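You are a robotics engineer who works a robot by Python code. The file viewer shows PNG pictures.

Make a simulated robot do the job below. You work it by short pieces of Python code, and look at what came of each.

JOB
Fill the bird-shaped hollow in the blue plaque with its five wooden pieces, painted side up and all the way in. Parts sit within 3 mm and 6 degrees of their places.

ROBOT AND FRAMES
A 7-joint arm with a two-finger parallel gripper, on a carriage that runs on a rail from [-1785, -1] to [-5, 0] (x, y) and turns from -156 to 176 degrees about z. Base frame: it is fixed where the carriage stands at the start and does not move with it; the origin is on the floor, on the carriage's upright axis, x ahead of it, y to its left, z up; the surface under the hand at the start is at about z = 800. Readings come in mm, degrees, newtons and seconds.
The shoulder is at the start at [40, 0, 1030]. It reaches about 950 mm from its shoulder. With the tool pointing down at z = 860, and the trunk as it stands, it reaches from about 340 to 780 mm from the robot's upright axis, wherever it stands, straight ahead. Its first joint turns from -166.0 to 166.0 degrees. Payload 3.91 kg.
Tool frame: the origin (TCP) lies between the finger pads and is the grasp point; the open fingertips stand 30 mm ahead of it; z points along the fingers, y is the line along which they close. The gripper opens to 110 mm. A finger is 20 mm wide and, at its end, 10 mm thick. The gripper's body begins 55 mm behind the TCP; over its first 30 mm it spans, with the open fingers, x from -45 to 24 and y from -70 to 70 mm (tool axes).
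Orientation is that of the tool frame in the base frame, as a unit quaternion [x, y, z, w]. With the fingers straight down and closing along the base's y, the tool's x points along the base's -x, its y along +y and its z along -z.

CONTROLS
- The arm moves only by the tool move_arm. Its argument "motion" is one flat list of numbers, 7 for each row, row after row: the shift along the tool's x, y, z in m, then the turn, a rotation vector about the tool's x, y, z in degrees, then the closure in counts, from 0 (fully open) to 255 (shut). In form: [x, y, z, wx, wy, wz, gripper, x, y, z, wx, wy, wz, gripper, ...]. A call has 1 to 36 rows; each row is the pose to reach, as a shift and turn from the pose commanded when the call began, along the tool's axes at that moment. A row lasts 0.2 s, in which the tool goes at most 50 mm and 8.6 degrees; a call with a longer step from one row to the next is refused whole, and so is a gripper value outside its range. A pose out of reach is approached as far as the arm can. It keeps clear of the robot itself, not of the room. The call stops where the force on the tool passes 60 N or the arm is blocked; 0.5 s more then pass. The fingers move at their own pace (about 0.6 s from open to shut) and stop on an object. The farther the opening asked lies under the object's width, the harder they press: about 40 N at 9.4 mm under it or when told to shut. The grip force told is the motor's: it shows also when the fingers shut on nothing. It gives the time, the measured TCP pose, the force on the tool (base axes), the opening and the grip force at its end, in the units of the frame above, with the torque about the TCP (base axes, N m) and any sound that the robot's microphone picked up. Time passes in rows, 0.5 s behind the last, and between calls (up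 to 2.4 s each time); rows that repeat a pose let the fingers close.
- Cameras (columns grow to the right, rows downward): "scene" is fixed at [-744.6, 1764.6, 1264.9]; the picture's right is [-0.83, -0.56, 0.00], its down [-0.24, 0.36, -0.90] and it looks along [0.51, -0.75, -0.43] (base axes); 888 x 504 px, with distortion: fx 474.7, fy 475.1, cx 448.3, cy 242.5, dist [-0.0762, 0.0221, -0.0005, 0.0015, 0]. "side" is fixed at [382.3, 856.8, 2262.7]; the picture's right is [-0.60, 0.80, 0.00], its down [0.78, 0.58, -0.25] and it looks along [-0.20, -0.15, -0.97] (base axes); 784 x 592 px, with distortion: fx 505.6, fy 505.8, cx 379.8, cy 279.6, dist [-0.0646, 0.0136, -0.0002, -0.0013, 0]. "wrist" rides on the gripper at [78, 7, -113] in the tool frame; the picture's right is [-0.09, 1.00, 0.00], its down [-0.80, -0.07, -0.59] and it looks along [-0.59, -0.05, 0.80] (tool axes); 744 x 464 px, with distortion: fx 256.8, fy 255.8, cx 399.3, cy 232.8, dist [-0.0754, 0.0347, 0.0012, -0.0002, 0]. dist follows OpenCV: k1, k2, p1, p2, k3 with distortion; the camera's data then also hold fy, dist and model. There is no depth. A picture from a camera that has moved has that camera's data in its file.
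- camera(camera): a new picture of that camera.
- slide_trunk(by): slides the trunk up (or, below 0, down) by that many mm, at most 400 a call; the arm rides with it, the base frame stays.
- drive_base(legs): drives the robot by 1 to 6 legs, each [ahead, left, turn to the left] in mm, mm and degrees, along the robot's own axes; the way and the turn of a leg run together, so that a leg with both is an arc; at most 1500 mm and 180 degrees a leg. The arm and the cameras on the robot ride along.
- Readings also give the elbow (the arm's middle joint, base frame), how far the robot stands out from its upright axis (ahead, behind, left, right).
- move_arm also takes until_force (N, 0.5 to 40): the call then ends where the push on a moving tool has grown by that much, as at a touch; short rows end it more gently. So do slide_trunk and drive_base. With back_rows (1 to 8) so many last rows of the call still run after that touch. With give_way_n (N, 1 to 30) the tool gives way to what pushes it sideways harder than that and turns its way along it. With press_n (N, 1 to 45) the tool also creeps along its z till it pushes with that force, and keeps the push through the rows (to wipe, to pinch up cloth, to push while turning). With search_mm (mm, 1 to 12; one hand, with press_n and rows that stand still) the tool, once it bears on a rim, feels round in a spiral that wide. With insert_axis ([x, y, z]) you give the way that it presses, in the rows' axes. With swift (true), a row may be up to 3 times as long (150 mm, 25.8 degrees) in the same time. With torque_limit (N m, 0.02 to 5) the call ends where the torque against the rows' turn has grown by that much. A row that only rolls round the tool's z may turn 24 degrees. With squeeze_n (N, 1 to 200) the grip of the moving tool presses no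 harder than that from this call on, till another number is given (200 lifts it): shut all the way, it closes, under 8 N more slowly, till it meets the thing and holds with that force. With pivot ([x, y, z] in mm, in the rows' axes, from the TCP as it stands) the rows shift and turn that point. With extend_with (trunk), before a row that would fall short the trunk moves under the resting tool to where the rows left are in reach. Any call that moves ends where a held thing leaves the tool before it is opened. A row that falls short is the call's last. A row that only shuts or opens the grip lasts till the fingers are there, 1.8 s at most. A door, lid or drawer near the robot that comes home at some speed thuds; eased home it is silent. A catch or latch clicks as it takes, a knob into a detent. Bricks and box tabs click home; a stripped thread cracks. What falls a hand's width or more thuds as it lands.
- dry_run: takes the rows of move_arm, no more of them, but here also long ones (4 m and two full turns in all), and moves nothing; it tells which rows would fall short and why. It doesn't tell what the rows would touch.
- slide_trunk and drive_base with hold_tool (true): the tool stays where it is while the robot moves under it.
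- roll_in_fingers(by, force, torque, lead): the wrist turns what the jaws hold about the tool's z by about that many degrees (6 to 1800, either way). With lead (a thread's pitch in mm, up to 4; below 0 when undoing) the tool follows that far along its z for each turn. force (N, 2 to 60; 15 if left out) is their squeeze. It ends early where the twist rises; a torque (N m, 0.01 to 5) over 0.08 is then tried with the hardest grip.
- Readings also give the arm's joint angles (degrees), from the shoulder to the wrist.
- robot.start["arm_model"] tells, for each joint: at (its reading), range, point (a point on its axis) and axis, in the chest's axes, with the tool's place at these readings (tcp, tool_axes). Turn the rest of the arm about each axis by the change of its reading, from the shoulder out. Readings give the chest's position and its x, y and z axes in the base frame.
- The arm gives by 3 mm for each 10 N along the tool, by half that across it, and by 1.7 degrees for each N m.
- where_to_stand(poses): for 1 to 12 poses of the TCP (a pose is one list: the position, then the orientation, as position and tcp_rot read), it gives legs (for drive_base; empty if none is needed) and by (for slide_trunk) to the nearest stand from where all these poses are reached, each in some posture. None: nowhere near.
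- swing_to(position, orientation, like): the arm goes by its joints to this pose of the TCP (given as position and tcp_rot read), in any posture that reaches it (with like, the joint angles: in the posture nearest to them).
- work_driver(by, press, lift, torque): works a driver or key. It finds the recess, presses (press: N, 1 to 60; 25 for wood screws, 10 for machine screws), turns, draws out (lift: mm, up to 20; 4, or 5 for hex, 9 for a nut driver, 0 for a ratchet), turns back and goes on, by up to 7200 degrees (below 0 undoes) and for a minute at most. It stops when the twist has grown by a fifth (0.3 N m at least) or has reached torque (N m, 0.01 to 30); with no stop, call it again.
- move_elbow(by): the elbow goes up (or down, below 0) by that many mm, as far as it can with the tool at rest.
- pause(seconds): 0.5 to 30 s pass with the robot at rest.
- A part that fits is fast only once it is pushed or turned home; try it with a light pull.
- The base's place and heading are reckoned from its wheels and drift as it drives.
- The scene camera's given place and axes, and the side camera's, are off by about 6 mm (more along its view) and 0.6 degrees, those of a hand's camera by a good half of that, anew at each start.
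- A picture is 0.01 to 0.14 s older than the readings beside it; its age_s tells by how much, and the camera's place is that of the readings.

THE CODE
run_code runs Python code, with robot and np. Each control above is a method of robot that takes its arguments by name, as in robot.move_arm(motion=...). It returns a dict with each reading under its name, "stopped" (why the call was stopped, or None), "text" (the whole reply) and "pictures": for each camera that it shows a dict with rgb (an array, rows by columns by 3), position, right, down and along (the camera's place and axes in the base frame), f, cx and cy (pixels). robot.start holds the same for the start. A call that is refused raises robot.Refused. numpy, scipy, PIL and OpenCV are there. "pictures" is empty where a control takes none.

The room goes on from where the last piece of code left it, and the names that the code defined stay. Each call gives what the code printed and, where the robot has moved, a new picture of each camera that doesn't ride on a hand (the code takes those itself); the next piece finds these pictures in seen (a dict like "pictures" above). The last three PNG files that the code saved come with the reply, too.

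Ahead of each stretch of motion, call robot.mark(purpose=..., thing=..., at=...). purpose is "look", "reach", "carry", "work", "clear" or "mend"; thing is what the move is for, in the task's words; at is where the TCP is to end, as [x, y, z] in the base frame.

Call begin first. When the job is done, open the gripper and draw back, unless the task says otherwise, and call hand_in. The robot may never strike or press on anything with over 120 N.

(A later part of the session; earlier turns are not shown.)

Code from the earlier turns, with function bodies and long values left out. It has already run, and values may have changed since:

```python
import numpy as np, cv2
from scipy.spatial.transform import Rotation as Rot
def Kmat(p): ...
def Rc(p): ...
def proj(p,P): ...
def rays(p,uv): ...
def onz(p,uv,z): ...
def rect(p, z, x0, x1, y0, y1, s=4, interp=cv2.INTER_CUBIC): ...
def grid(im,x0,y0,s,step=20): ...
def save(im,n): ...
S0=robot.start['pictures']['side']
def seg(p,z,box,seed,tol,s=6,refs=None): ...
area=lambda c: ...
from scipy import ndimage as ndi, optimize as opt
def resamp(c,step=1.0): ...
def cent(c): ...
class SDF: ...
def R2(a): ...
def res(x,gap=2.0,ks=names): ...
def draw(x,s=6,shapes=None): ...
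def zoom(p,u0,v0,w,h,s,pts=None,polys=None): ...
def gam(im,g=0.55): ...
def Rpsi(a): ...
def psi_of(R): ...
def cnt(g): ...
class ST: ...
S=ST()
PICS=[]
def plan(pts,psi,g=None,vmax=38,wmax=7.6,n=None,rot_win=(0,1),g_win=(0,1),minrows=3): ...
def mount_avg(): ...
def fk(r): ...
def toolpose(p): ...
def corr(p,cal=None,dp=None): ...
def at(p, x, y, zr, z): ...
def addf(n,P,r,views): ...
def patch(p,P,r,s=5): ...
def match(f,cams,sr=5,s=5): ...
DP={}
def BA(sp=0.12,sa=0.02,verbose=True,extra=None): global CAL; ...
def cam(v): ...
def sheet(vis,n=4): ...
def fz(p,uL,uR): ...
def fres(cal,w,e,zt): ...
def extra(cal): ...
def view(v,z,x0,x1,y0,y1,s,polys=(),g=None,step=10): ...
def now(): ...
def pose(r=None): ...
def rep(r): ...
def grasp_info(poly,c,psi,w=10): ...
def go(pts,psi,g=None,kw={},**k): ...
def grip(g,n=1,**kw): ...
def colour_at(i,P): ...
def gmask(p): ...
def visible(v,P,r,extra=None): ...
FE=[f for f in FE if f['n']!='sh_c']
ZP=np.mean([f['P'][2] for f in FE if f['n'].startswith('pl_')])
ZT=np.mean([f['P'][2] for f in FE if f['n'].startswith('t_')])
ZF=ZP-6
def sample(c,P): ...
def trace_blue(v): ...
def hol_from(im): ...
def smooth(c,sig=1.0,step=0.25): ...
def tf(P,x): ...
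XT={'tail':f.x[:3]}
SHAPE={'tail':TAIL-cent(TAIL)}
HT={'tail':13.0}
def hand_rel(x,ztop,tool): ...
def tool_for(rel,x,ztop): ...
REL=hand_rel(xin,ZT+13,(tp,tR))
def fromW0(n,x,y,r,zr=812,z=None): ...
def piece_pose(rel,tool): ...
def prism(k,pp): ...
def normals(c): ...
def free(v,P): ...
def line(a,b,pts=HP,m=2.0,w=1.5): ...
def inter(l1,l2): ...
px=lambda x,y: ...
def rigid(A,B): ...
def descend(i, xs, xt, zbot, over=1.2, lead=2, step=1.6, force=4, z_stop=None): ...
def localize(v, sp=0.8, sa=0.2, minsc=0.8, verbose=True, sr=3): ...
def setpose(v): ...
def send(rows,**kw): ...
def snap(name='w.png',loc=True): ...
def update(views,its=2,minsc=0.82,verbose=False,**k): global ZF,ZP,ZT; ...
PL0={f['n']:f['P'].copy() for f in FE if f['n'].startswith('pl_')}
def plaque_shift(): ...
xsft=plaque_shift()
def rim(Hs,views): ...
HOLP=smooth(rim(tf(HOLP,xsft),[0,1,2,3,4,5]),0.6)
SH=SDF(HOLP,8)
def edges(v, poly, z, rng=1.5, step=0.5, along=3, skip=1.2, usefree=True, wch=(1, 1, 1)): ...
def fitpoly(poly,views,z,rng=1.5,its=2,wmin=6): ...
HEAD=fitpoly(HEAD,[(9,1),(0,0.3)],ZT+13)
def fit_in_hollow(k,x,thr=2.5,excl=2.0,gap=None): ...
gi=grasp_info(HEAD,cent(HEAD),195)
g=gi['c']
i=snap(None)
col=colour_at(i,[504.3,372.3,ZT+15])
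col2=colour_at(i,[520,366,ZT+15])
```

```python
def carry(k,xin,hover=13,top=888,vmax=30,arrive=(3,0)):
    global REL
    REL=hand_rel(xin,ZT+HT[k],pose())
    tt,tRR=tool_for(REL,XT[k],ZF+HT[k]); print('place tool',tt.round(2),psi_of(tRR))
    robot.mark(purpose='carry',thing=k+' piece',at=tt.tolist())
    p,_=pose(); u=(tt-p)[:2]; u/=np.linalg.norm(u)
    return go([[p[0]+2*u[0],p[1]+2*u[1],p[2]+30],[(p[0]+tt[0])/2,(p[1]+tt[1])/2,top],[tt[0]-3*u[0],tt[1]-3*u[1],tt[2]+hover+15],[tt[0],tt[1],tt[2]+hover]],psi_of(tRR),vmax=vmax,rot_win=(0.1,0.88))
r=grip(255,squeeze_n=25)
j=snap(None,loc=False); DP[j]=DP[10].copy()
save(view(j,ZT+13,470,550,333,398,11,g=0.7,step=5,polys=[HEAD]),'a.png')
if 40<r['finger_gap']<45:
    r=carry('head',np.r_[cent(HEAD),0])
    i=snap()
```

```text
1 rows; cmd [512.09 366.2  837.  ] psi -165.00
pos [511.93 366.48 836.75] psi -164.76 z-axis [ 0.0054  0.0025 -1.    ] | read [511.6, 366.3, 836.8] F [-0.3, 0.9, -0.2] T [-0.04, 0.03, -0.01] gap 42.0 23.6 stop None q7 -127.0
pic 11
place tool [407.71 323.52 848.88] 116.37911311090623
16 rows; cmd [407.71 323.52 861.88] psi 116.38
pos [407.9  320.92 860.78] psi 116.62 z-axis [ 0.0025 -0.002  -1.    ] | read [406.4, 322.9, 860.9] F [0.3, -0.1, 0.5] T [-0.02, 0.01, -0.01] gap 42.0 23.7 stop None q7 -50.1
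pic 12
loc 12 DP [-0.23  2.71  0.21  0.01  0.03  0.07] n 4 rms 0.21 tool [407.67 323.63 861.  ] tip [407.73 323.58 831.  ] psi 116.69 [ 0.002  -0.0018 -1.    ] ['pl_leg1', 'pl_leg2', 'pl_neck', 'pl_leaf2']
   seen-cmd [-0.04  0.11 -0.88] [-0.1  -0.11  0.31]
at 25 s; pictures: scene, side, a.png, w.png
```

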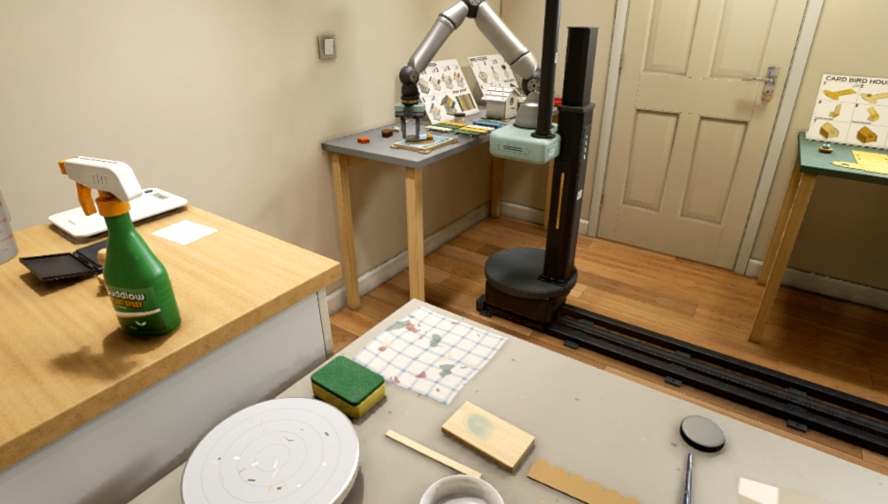

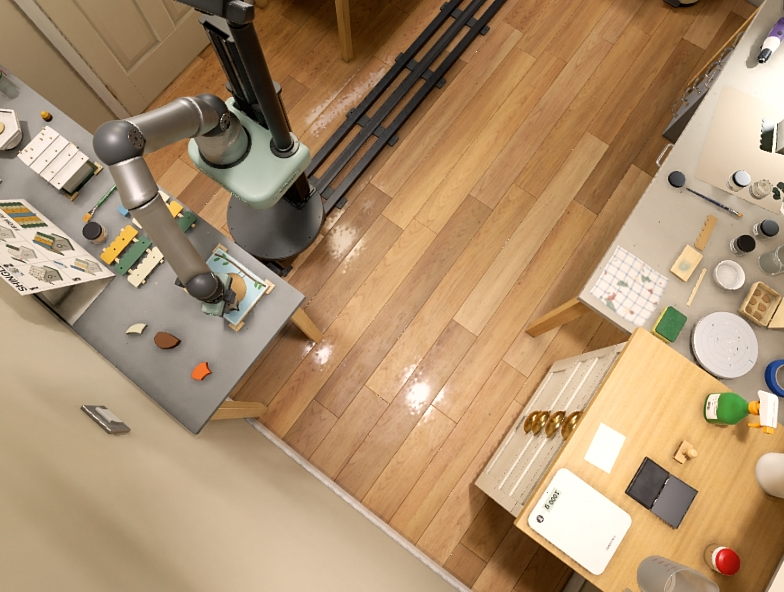

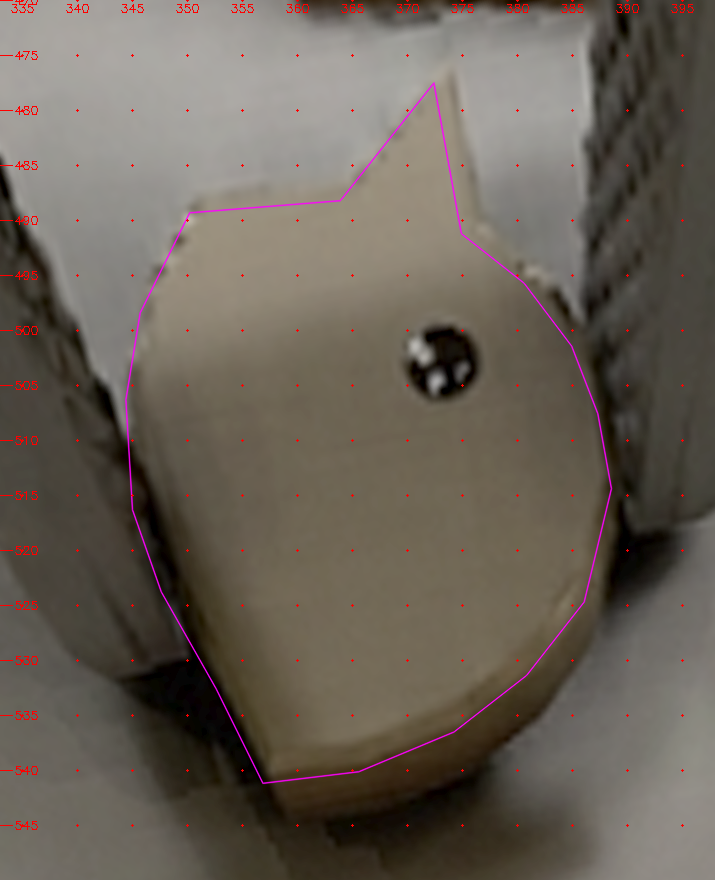

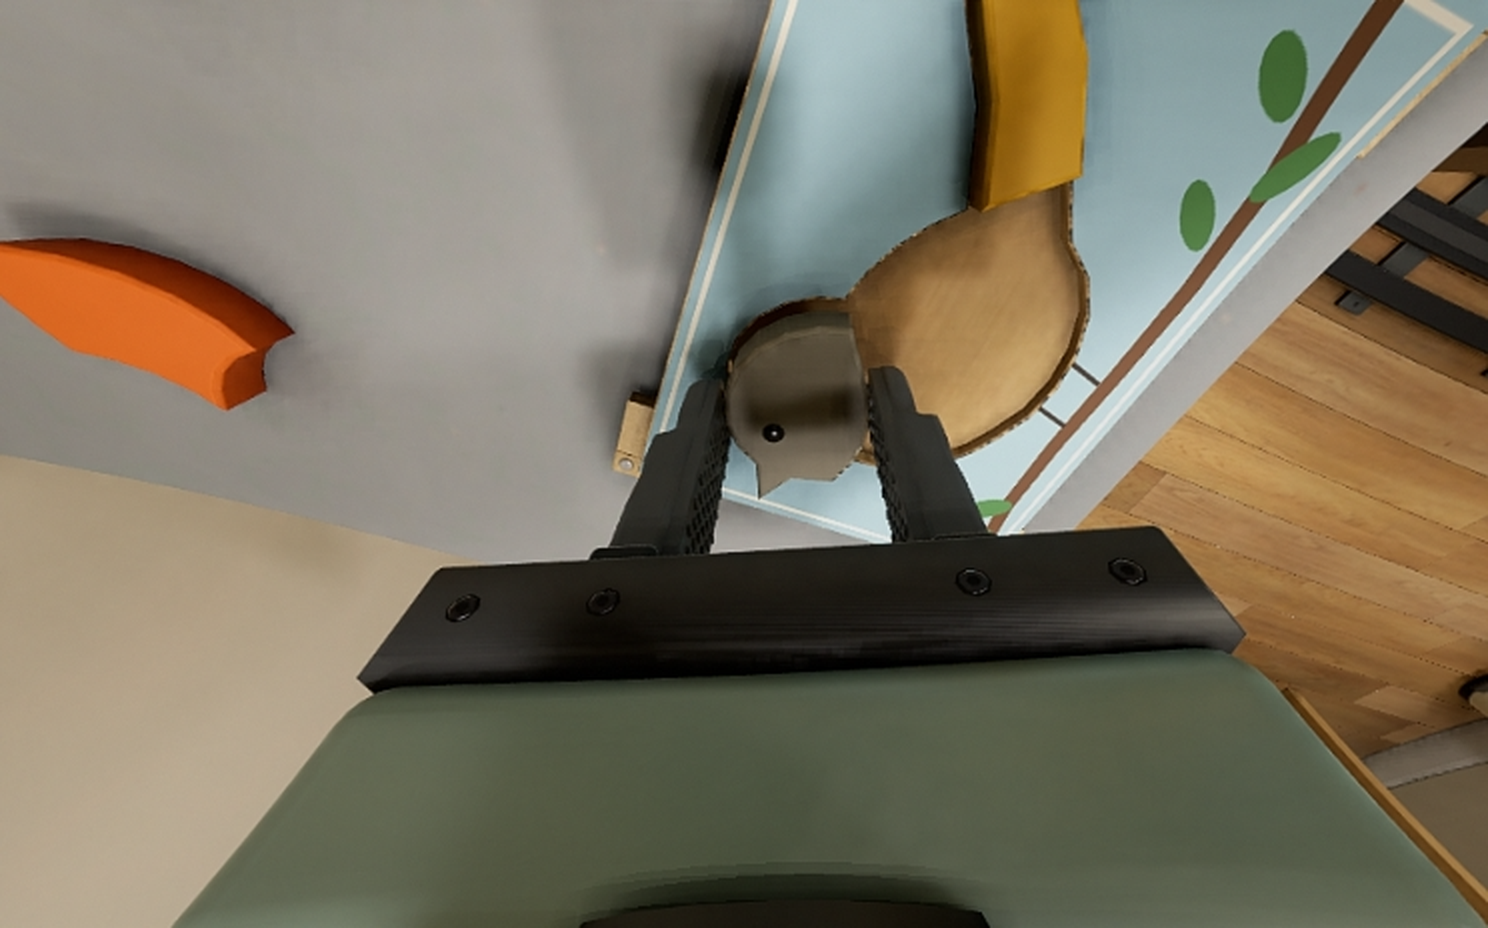

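```python
BX=(296,452,178,384); SS=3
_X,_Y=np.meshgrid(BX[0]+np.arange((BX[1]-BX[0])*SS)/SS,BX[2]+np.arange((BX[3]-BX[2])*SS)/SS,indexing='ij')
def hp(im,m,sig):
    L=np.log(im.astype(np.float32)+20); m=m.astype(np.float32)
    def nb(s): return cv2.GaussianBlur(L*m[...,None],(0,0),s*SS)/(cv2.GaussianBlur(m,(0,0),s*SS)[...,None]+1e-4)
    return nb(sig)-nb(2.5)
sdh=SH(np.c_[_X.ravel(),_Y.ravel()]).reshape(_X.shape)
_c=[f['P'][:2] for n in('pl_c_near_l','pl_c_near_r','pl_c_far_r','pl_c_far_l') for f in FE if f['n']==n]
PM=(sdh>2.0)&(SDF(np.array(_c),4)(np.c_[_X.ravel(),_Y.ravel()]).reshape(_X.shape)<3.0)
REF=rect(cam(0),ZP,*BX,SS); PLACED={'tail':XT['tail']}
TOPH={'tail':15,'head':15,'breast':15,'belly':15,'wing':23}
def occl(v,held=None):
    c=cam(v); m=gmask(PICS[v]).copy()
    lst=[(k,x,ZF) for k,x in PLACED.items()]+([held] if held else [])
    for k,x,zb in lst:
        P=tf(SHAPE[k],x)
        for z in np.linspace(zb,zb+TOPH[k],8):
            cv2.fillPoly(m,[np.round(proj(c,np.c_[P,np.full(len(P),z)])).astype(np.int32)],1)
    return cv2.dilate(m,np.ones((7,7),np.uint8))
def dense(v,held=None,sp=0.6,sa=0.15,verbose=True):
    t0,R0=toolpose(PICS[v]); pc,Rcm=PICS[v].get('cmd',(t0,R0))
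    d0=np.r_[pc-t0,Rot.from_matrix(Rcm@R0.T).as_rotvec(degrees=True)]
    for it in range(3):
        c=cam(v); P=np.stack([_X,_Y,np.full_like(_X,ZP)],-1); uv=proj(c,P); om=occl(v,held)
        cc=(P-c['position'])@Rc(c).T
        ok=(cc[...,2]>20)&(np.abs(cc[...,:2]/cc[...,2:])<1.9).all(-1)&(uv>2).all(-1)&(uv[...,0]<741)&(uv[...,1]<461)
        u=np.clip(uv,0,[743,463]).astype(int); m=ok&(om[u[...,1],u[...,0]]==0)&PM
        A=hp(REF,m,0.5); B=hp(rect(c,ZP,*BX,SS),m,0.7)
        gm=np.hypot(*np.gradient(A.mean(2))); sel=ndi.binary_erosion(m,iterations=3)&(gm>0.006)
        ii,jj=np.where(sel); ii=ii[::3]; jj=jj[::3]; Pw=P[ii,jj]; a=A[ii,jj]
        def rs(d):
            c2=corr(PICS[v],None,d); 
            dirs=(Pw-c2['position'])@Rc(c2).T@Rc(c); Q=c['position']+dirs*((ZP-c['position'][2])/dirs[:,2])[:,None]
            co=[(Q[:,0]-BX[0])*SS,(Q[:,1]-BX[2])*SS]
            b=np.stack([ndi.map_coordinates(B[...,k],co,order=1,mode='nearest') for k in range(3)],1)
            gain=(a*b).sum()/(a*a).sum()
            return np.r_[((b-gain*a)/0.03).ravel()*0.12,(d-d0)[:3]/sp,(d-d0)[3:]/sa]
        r=opt.least_squares(lambda e: rs(DP[v]+e-1),np.ones(6),diff_step=0.01,loss='soft_l1',f_scale=0.3 if False else 1.0); DP[v]=DP[v]+r.x-1
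    t,R=cam(v)['tool']; sd=np.sqrt(np.diag(np.linalg.inv(r.jac.T@r.jac)))
    if verbose: print('dense',v,'n',len(ii),'tool',t.round(2),'tip',(t+R@[0,0,30]).round(2),'psi %.2f'%psi_of(R),R[:,2].round(4),'seen-cmd',(DP[v]-d0).round(2),'sd',sd.round(2),'res',(np.std(r.fun[:-6])/0.12*0.03).round(3))
    return np.clip(128+300*np.stack([A.mean(2),B.mean(2),B.mean(2)],-1)*m[...,None],0,255).astype(np.uint8)
def fit_piece(v,k,x,z,rng=1.5,its=3,wmin=5,usefree=True,verbose=True,**kw):
    x=np.array(x,float); sd=SDF(SHAPE[k],10,8)
    for it in range(its):
        poly=tf(SHAPE[k],x); E,w,Q,N,o=edges(v,poly,z,rng if it==0 else 1.0,usefree=usefree,**kw)
        m=(w>wmin)&(np.linalg.norm(E[:,None]-poly[None],axis=2).min(1)>0.0)
        r=opt.least_squares(lambda y: (sd((E[m]-y[:2])@R2(y[2]))-y[3])*np.sqrt(np.minimum(w[m],25)/25),np.r_[x,0],loss='soft_l1',f_scale=0.15); x=r.x[:3]
    if verbose: print('fit',k,r.x.round(2),'n',m.sum(),'of',len(m),'rms',np.std(r.fun).round(2))
    return x
def held_guess(v,k):
    t,R=piece_pose(REL,cam(v)['tool']); return np.r_[t[:2],np.degrees(np.arctan2(R[1,0],R[0,0]))],t[2]
xg,zt=held_guess(12,'head')
im=dense(12,('head',xg,zt-13)); save(im,'b.png')
xg,zt=held_guess(12,'head'); print(xg,zt)
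xs=fit_piece(12,'head',xg,zt,rng=2); print('target',XT['head'])
save(np.hstack([view(12,zt,375,440,285,368,9,g=0.7,step=5,polys=[tf(SHAPE['head'],xs)]),view(12,ZF+13,355,420,195,265,9,g=0.8,step=5,polys=[tf(SHAPE['tail'],XT['tail'])])]),'a.png')
save(view(12,ZP,296,452,178,384,7,polys=[HOLP]),'c.png')
```

```text
dense 12 n 11740 tool [406.92 323.7  860.85] tip [407.14 323.61 830.85] psi 116.73 [ 0.0076 -0.0031 -1.    ] seen-cmd [-0.79  0.18 -1.03 -0.18 -0.43  0.35] sd [0.07 0.15 0.11 0.07 0.05 0.06] res 0.031
[406.64262413 323.39488096 -78.27522589] 836.8185559448818
fit head [ 4.0615e+02  3.2458e+02 -7.9300e+01  3.7000e-01] n 218 of 342 rms 0.26
target [407.24740201 323.29162762 -78.62088689]
at 25 s; pictures: b.png, a.png, c.png
```

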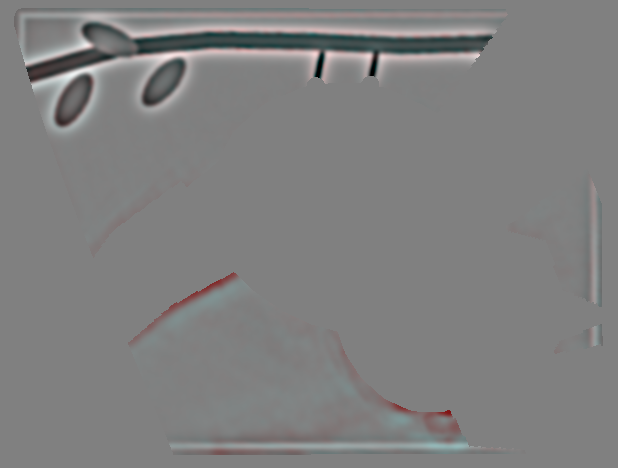

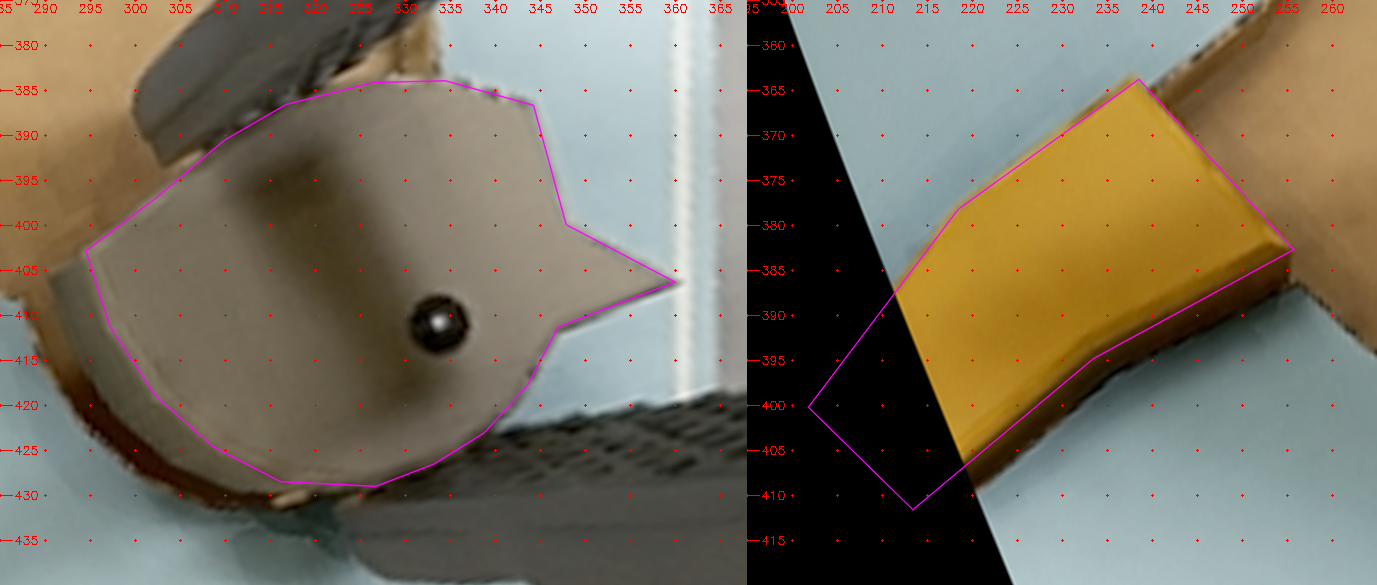

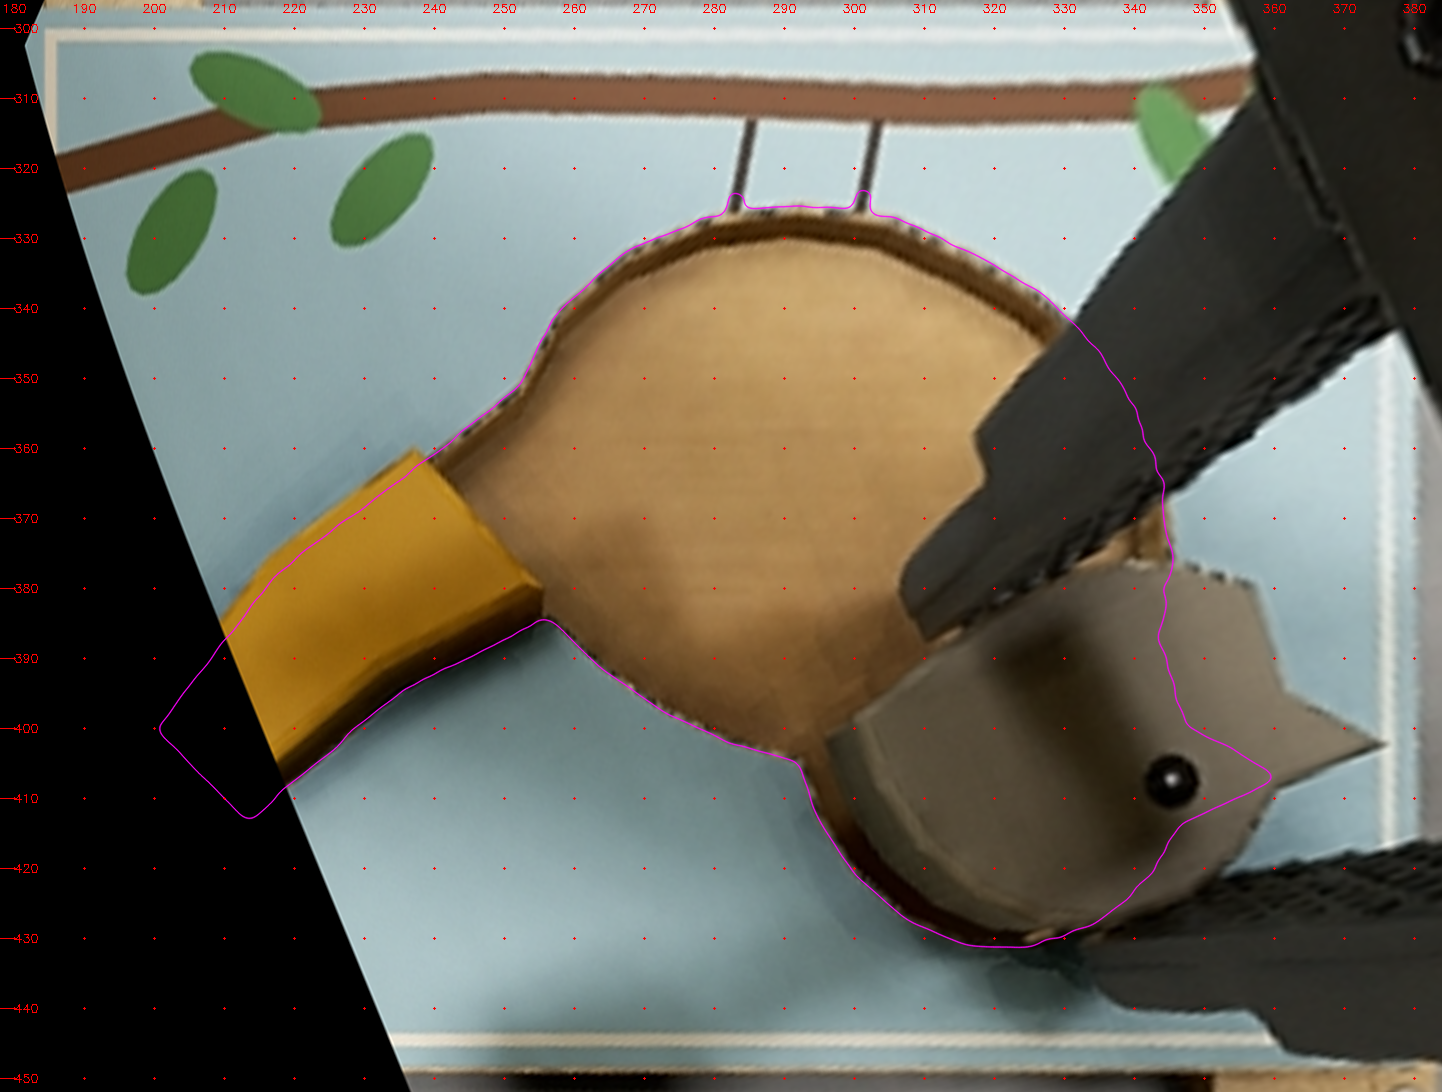

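```python
zt=cam(12)['tool'][0][2]-23.0
xs=fit_piece(12,'head',xs,zt,rng=1.5)
setpose(12)
r=descend(12,xs,XT['head'],zt-13,over=1.0)
def after(v0,xs,zt,k):
    # picture after the descent: where is the held piece now?
    global REL
    REL=hand_rel(xs,zt,cam(v0)['tool'])
    if S.r['stopped']:
        last=S.lastrows; p0,R0=cam(v0)['tool']; S.tp=(p0+R0@last[:3]*1000,R0@Rot.from_rotvec(last[3:6],degrees=True).as_matrix())
    v=snap(loc=False); xg,z=held_guess(v,k); dense(v,(k,xg,z-HT[k]),sp=1.0); xg,z=held_guess(v,k); setpose(v)
    x=fit_piece(v,k,xg,z,rng=1.5); print('by hand',xg.round(2),'underside',round(z-HT[k],2),'floor',round(ZF,2),'target',XT[k].round(2))
    return v,x,z
t,R=cam(12)['tool']; dth=XT['head'][2]-xs[2]; tip=t+R@[0,0,33]; d=R2(dth)@(tip[:2]-xs[:2])+XT['head'][:2]-tip[:2]
S.lastrows=np.r_[R.T@np.r_[d,ZF-(zt-13)]/1000,R.T@[0,0,dth]]
v,x,z=after(12,xs,zt,'head')
save(np.hstack([view(v,z,375,440,285,368,9,g=0.7,step=5,polys=[tf(SHAPE['head'],XT['head'])]),view(v,ZP,375,440,285,360,9,g=0.7,step=5,polys=[HOLP])]),'a.png')
```

```text
fit head [ 4.0638e+02  3.2406e+02 -7.9370e+01  2.3000e-01] n 232 of 342 rms 0.3
shift [ 0.87 -0.75] turn 0.75 dz -14.0
9 rows; cmd [407.79 322.95 846.85] psi 117.48
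pos [408.22 322.41 847.57] psi 117.09 z-axis [ 0.0044  0.     -1.    ] | read [406.3, 322.3, 848.4] F [0.2, 0.0, 1.1] T [0.01, -0.03, -0.03] gap 42.0 23.1 stop None q7 -49.8
pic 13
dense 13 n 10917 tool [407.54 323.5  848.13] tip [407.82 323.37 818.13] psi 117.40 [ 0.0093 -0.0043 -0.9999] seen-cmd [-0.25  0.55  1.29 -0.07 -0.09 -0.08] sd [0.04 0.08 0.12 0.04 0.06 0.03] res 0.031
fit head [ 4.0711e+02  3.2374e+02 -7.8690e+01  2.3000e-01] n 235 of 342 rms 0.27
by hand [407.04 323.82 -78.7 ] underside 812.13 floor 811.85 target [407.25 323.29 -78.62]
at 27 s; pictures: scene, side, w.png, a.png
```

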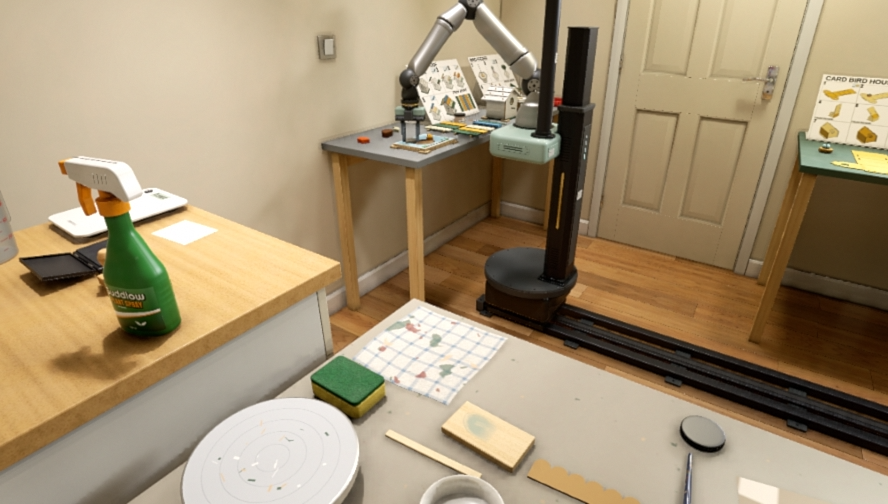

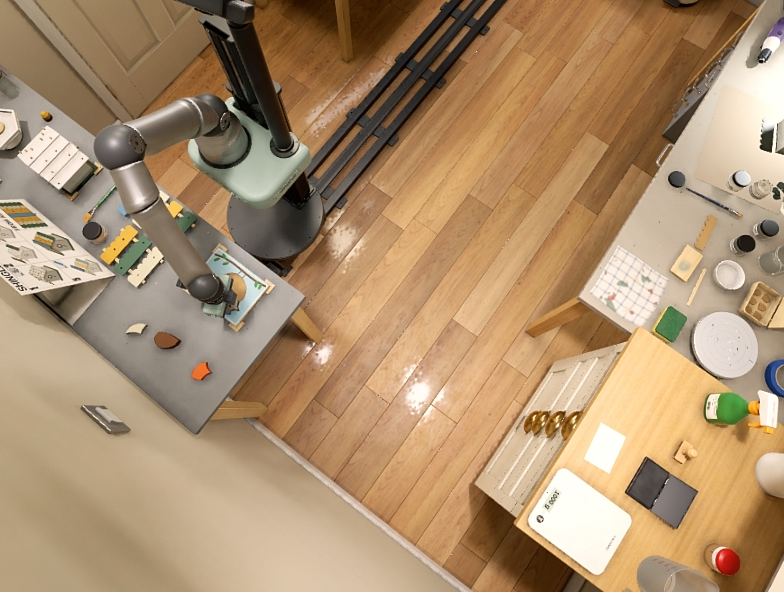

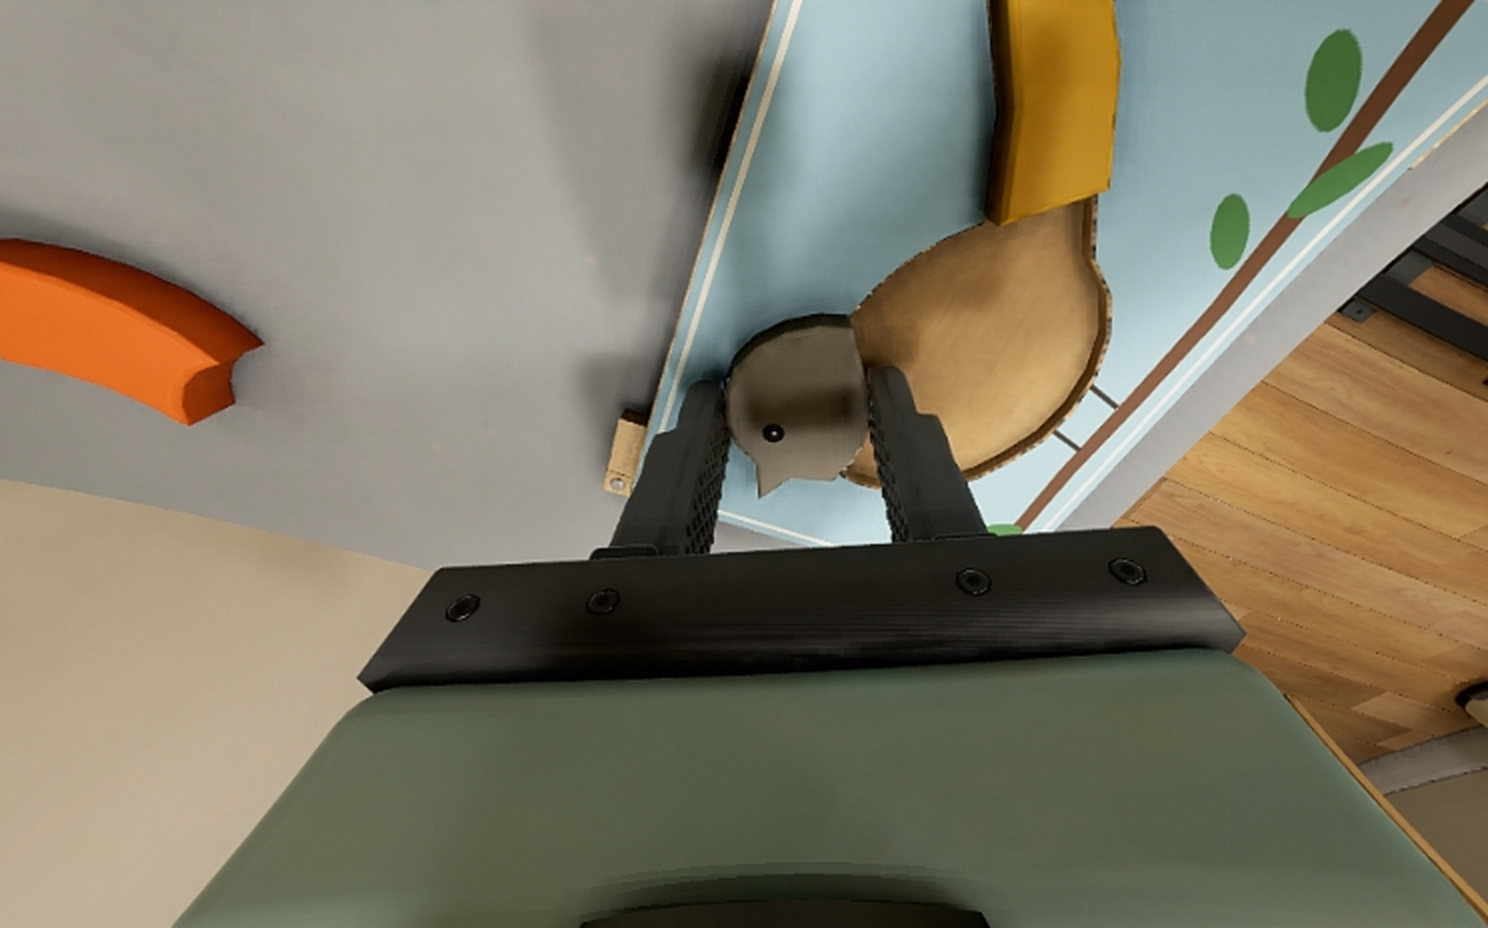

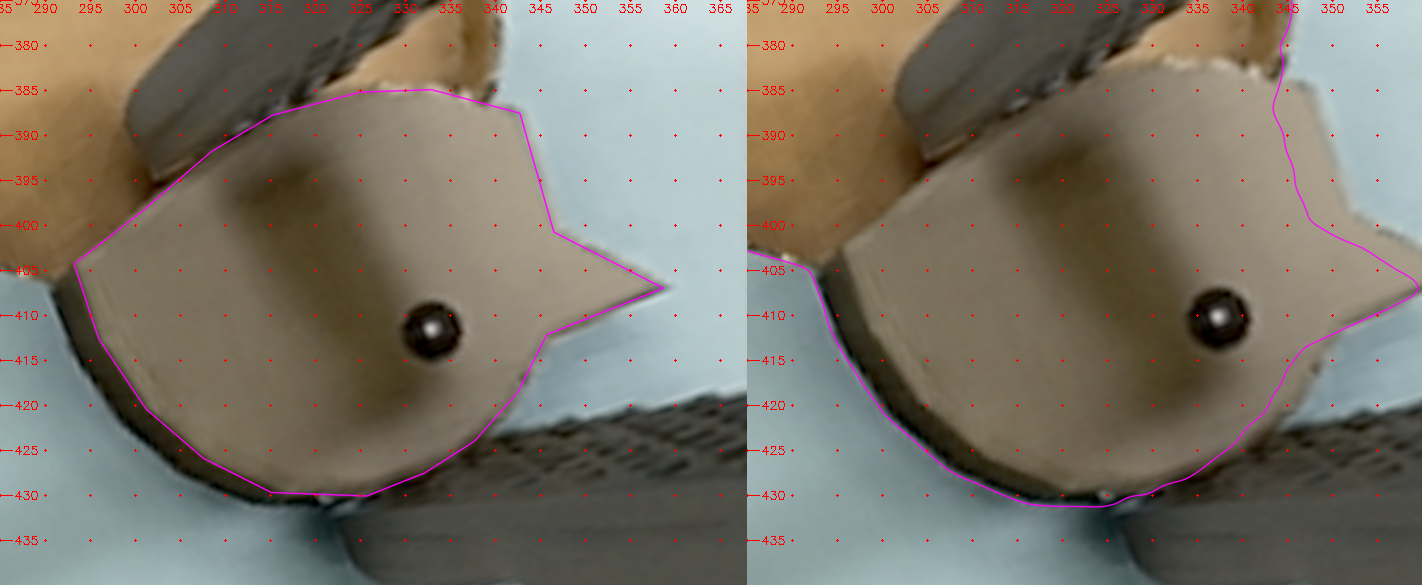

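```python
PLACED['head']=x
BREAST=np.array([(577.3,378.8),(585.5,371),(595,366.3),(606,364.3),(617,365),(628,368.5),(637,373.5),(634.5,386),(629,398.5),(618,399),(608,400.7),(600,404.2),(592,409.8),(592,401),(589.3,391.5),(584.5,384.3)])
save(np.vstack([np.hstack([view(v,ZT+13,570,645,352,420,7,step=5,polys=[BREAST]) for v in vs]) for vs in((0,12,13),(9,7,8))]),'a.png')
```

```text
at 27 s; pictures: a.png
```

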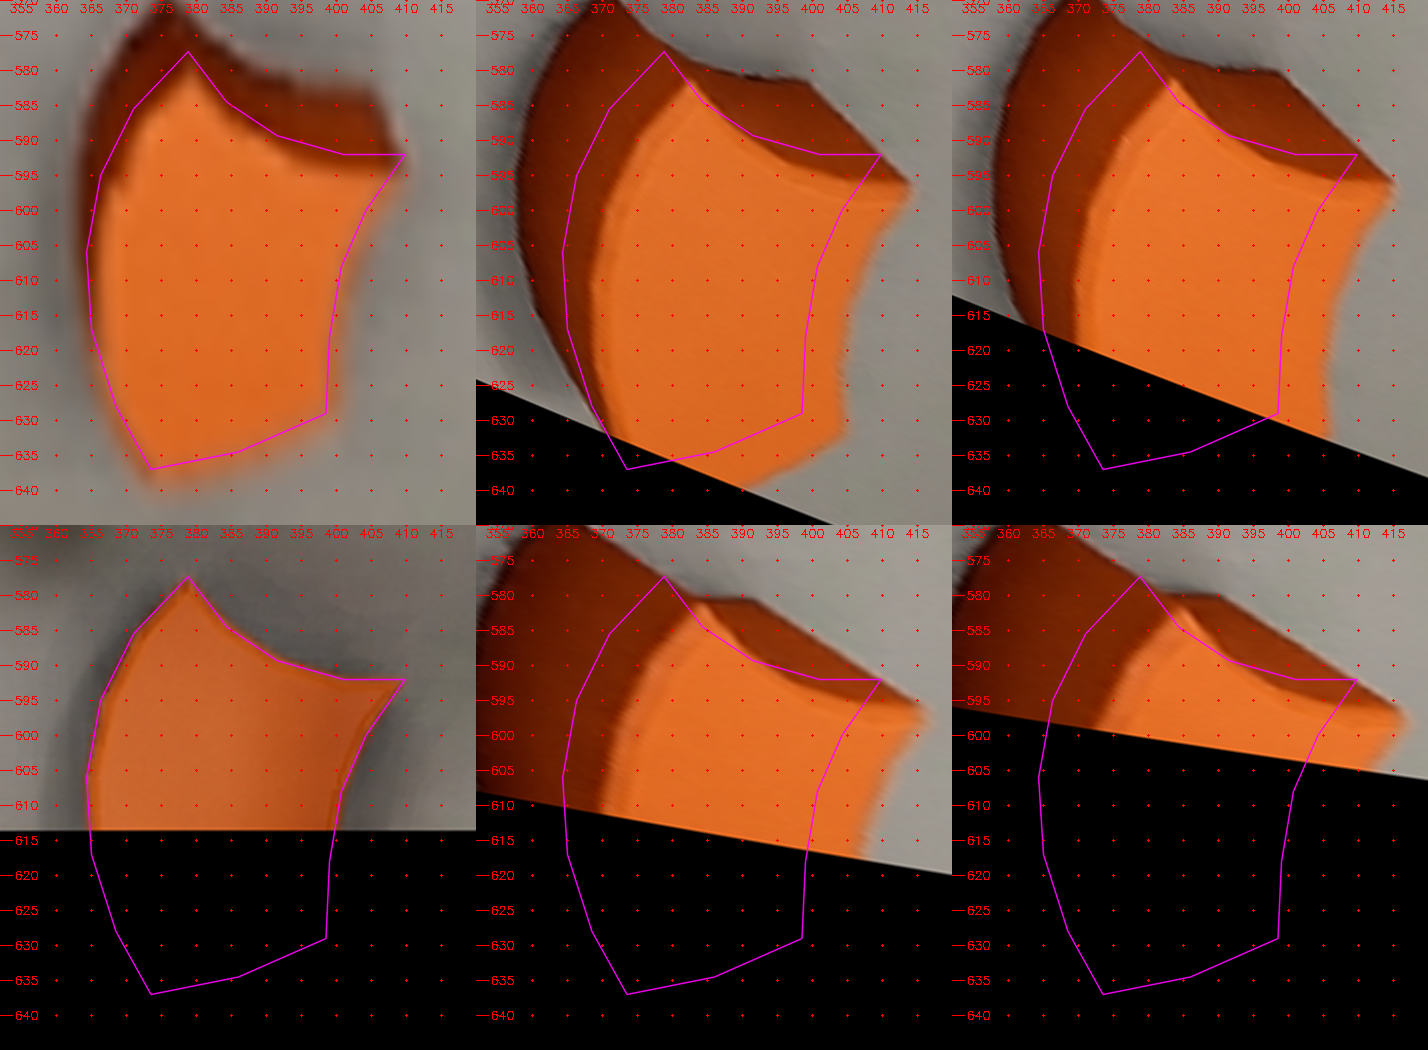

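```python
def tri(obs):
    A=np.zeros((3,3));b=np.zeros(3)
    for v,x,y,z in obs:
        o=cam(v)['position']; d=np.array([x,y,z])-o; d/=np.linalg.norm(d); M=np.eye(3)-np.outer(d,d); A+=M; b+=M@o
    return np.linalg.solve(A,b)
z=ZT+13
print(tri([(9,577.3,378.8,z),(12,581,382.3,z),(13,581,383.3,z),(7,581,383.8,z)]),tri([(9,592,409.8,z),(12,596,414.2,z),(13,596,415.2,z),(7,595.8,416,z)]))
save(np.hstack([view(v,ZT+21,565,645,200,285,5.6,step=5,g=0.7) for v in (0,1,9)]),'a.png')
save(np.hstack([view(v,ZT+13,590,670,115,180,5.5,step=5) for v in (0,2,4,6)]),'b.png')
```

```text
[577.40110343 378.98904125 816.78831029] [591.50789685 409.46237931 817.26624758]
at 27 s; pictures: a.png, b.png
```

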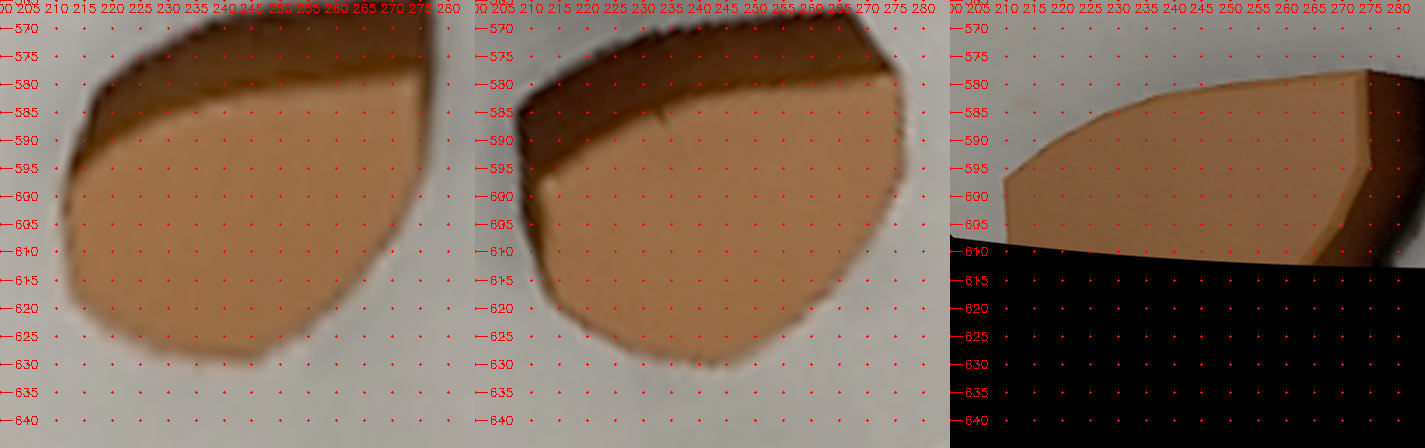

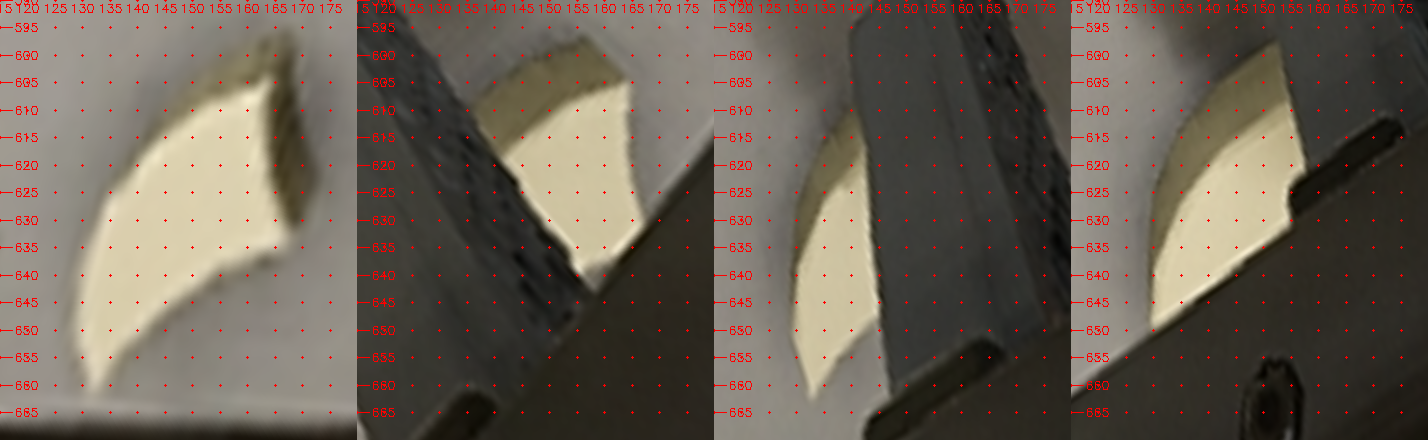

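```python
print('table far edge',onz(S0,[[197,433],[72,326]],800)); 
HT['breast']=17.0; TOPH['breast']=19
BREAST=fitpoly(BREAST,[(9,1),(0,0.3),(12,0.3)],ZT+17,rng=1.8); print(BREAST.round(1).tolist())
for a in (164,168,172): print(a,grasp_info(BREAST,[610,383],a))
gb=grasp_info(BREAST,[610,383],168)['c']
t,R=cam(13)['tool']; S.tp=(np.array([407.65,323.2,847.4]),R)
def release(gap,up=0.8):
    p,R=pose(); return send(list(R.T@np.array([0,0,up])/1000)+[0,0,0,int(round(cnt(gap)))])
p,_=pose()
rows,Q,_=plan([[p[0]+0.5,p[1],872],[(p[0]+gb[0])/2,(p[1]+gb[1])/2,897],[gb[0],gb[1],884]],168,cnt(56),vmax=32,rot_win=(0.2,1),g_win=(0.3,0.8))
print(robot.dry_run(motion=rows)['text'])
robot.mark(purpose='clear',thing='head piece',at=p.tolist())
r=release(50); p,_=pose()
robot.mark(purpose='reach',thing='breast piece',at=[gb[0],gb[1],839])
r=go([[p[0]+0.5,p[1],872],[(p[0]+gb[0])/2,(p[1]+gb[1])/2,897],[gb[0],gb[1],884]],168,cnt(56),vmax=32,rot_win=(0.2,1),g_win=(0.3,0.8))
i=snap(loc=False)
save(view(i,ZT+17,570,645,352,420,12,step=5,polys=[BREAST]),'a.png')
```

```text
table far edge [[746.49873514 488.99859382 800.        ]
 [746.10496787 -15.02495449 800.        ]]
poly rms 0.34 662
[[577.6, 378.5], [585.2, 371.6], [595.5, 366.5], [605.3, 364.7], [617.2, 365.8], [628.6, 367.6], [635.9, 372.7], [632.7, 385.9], [629.8, 398.1], [618.2, 400.2], [608.0, 400.1], [598.9, 403.8], [592.0, 409.1], [591.7, 400.1], [589.3, 392.2], [583.9, 384.0]]
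164 {'c': array([609.95, 382.83]), 'width': np.float64(39.3), 'pos': (np.float64(6.5), np.float64(9.9)), 'neg': (np.float64(-9.9), np.float64(-7.6)), 'com': array([1.5, 0.2])}
168 {'c': array([609.96, 382.79]), 'width': np.float64(37.8), 'pos': (np.float64(0.7), np.float64(9.9)), 'neg': (np.float64(-9.9), np.float64(-4.1)), 'com': array([1.6, 0.1])}
172 {'c': array([609.95, 382.67]), 'width': np.float64(37.0), 'pos': (np.float64(1.2), np.float64(7.0)), 'neg': (np.float64(-10.0), np.float64(10.0)), 'com': array([1.6, 0. ])}
every row is in reach
1 rows; cmd [407.65 323.2  848.2 ] psi 117.40
pos [408.2  322.53 848.55] psi 117.64 z-axis [ 5.1e-03  1.0e-04 -1.0e+00] | read [406.3, 322.2, 848.5] F [0.3, 0.1, 0.9] T [0.0, -0.03, -0.02] gap 50.0 0.1 stop None q7 -50.2
13 rows; cmd [609.96 382.79 884.  ] psi 168.00
pos [610.93 382.49 882.21] psi 167.74 z-axis [-0.0057  0.0075 -1.    ] | read [608.9, 382.3, 881.9] F [0.1, -0.5, 0.1] T [-0.01, 0.01, 0.0] gap 55.0 0.1 stop None q7 -116.4
pic 14
at 31 s; pictures: scene, side, w.png, a.png
```

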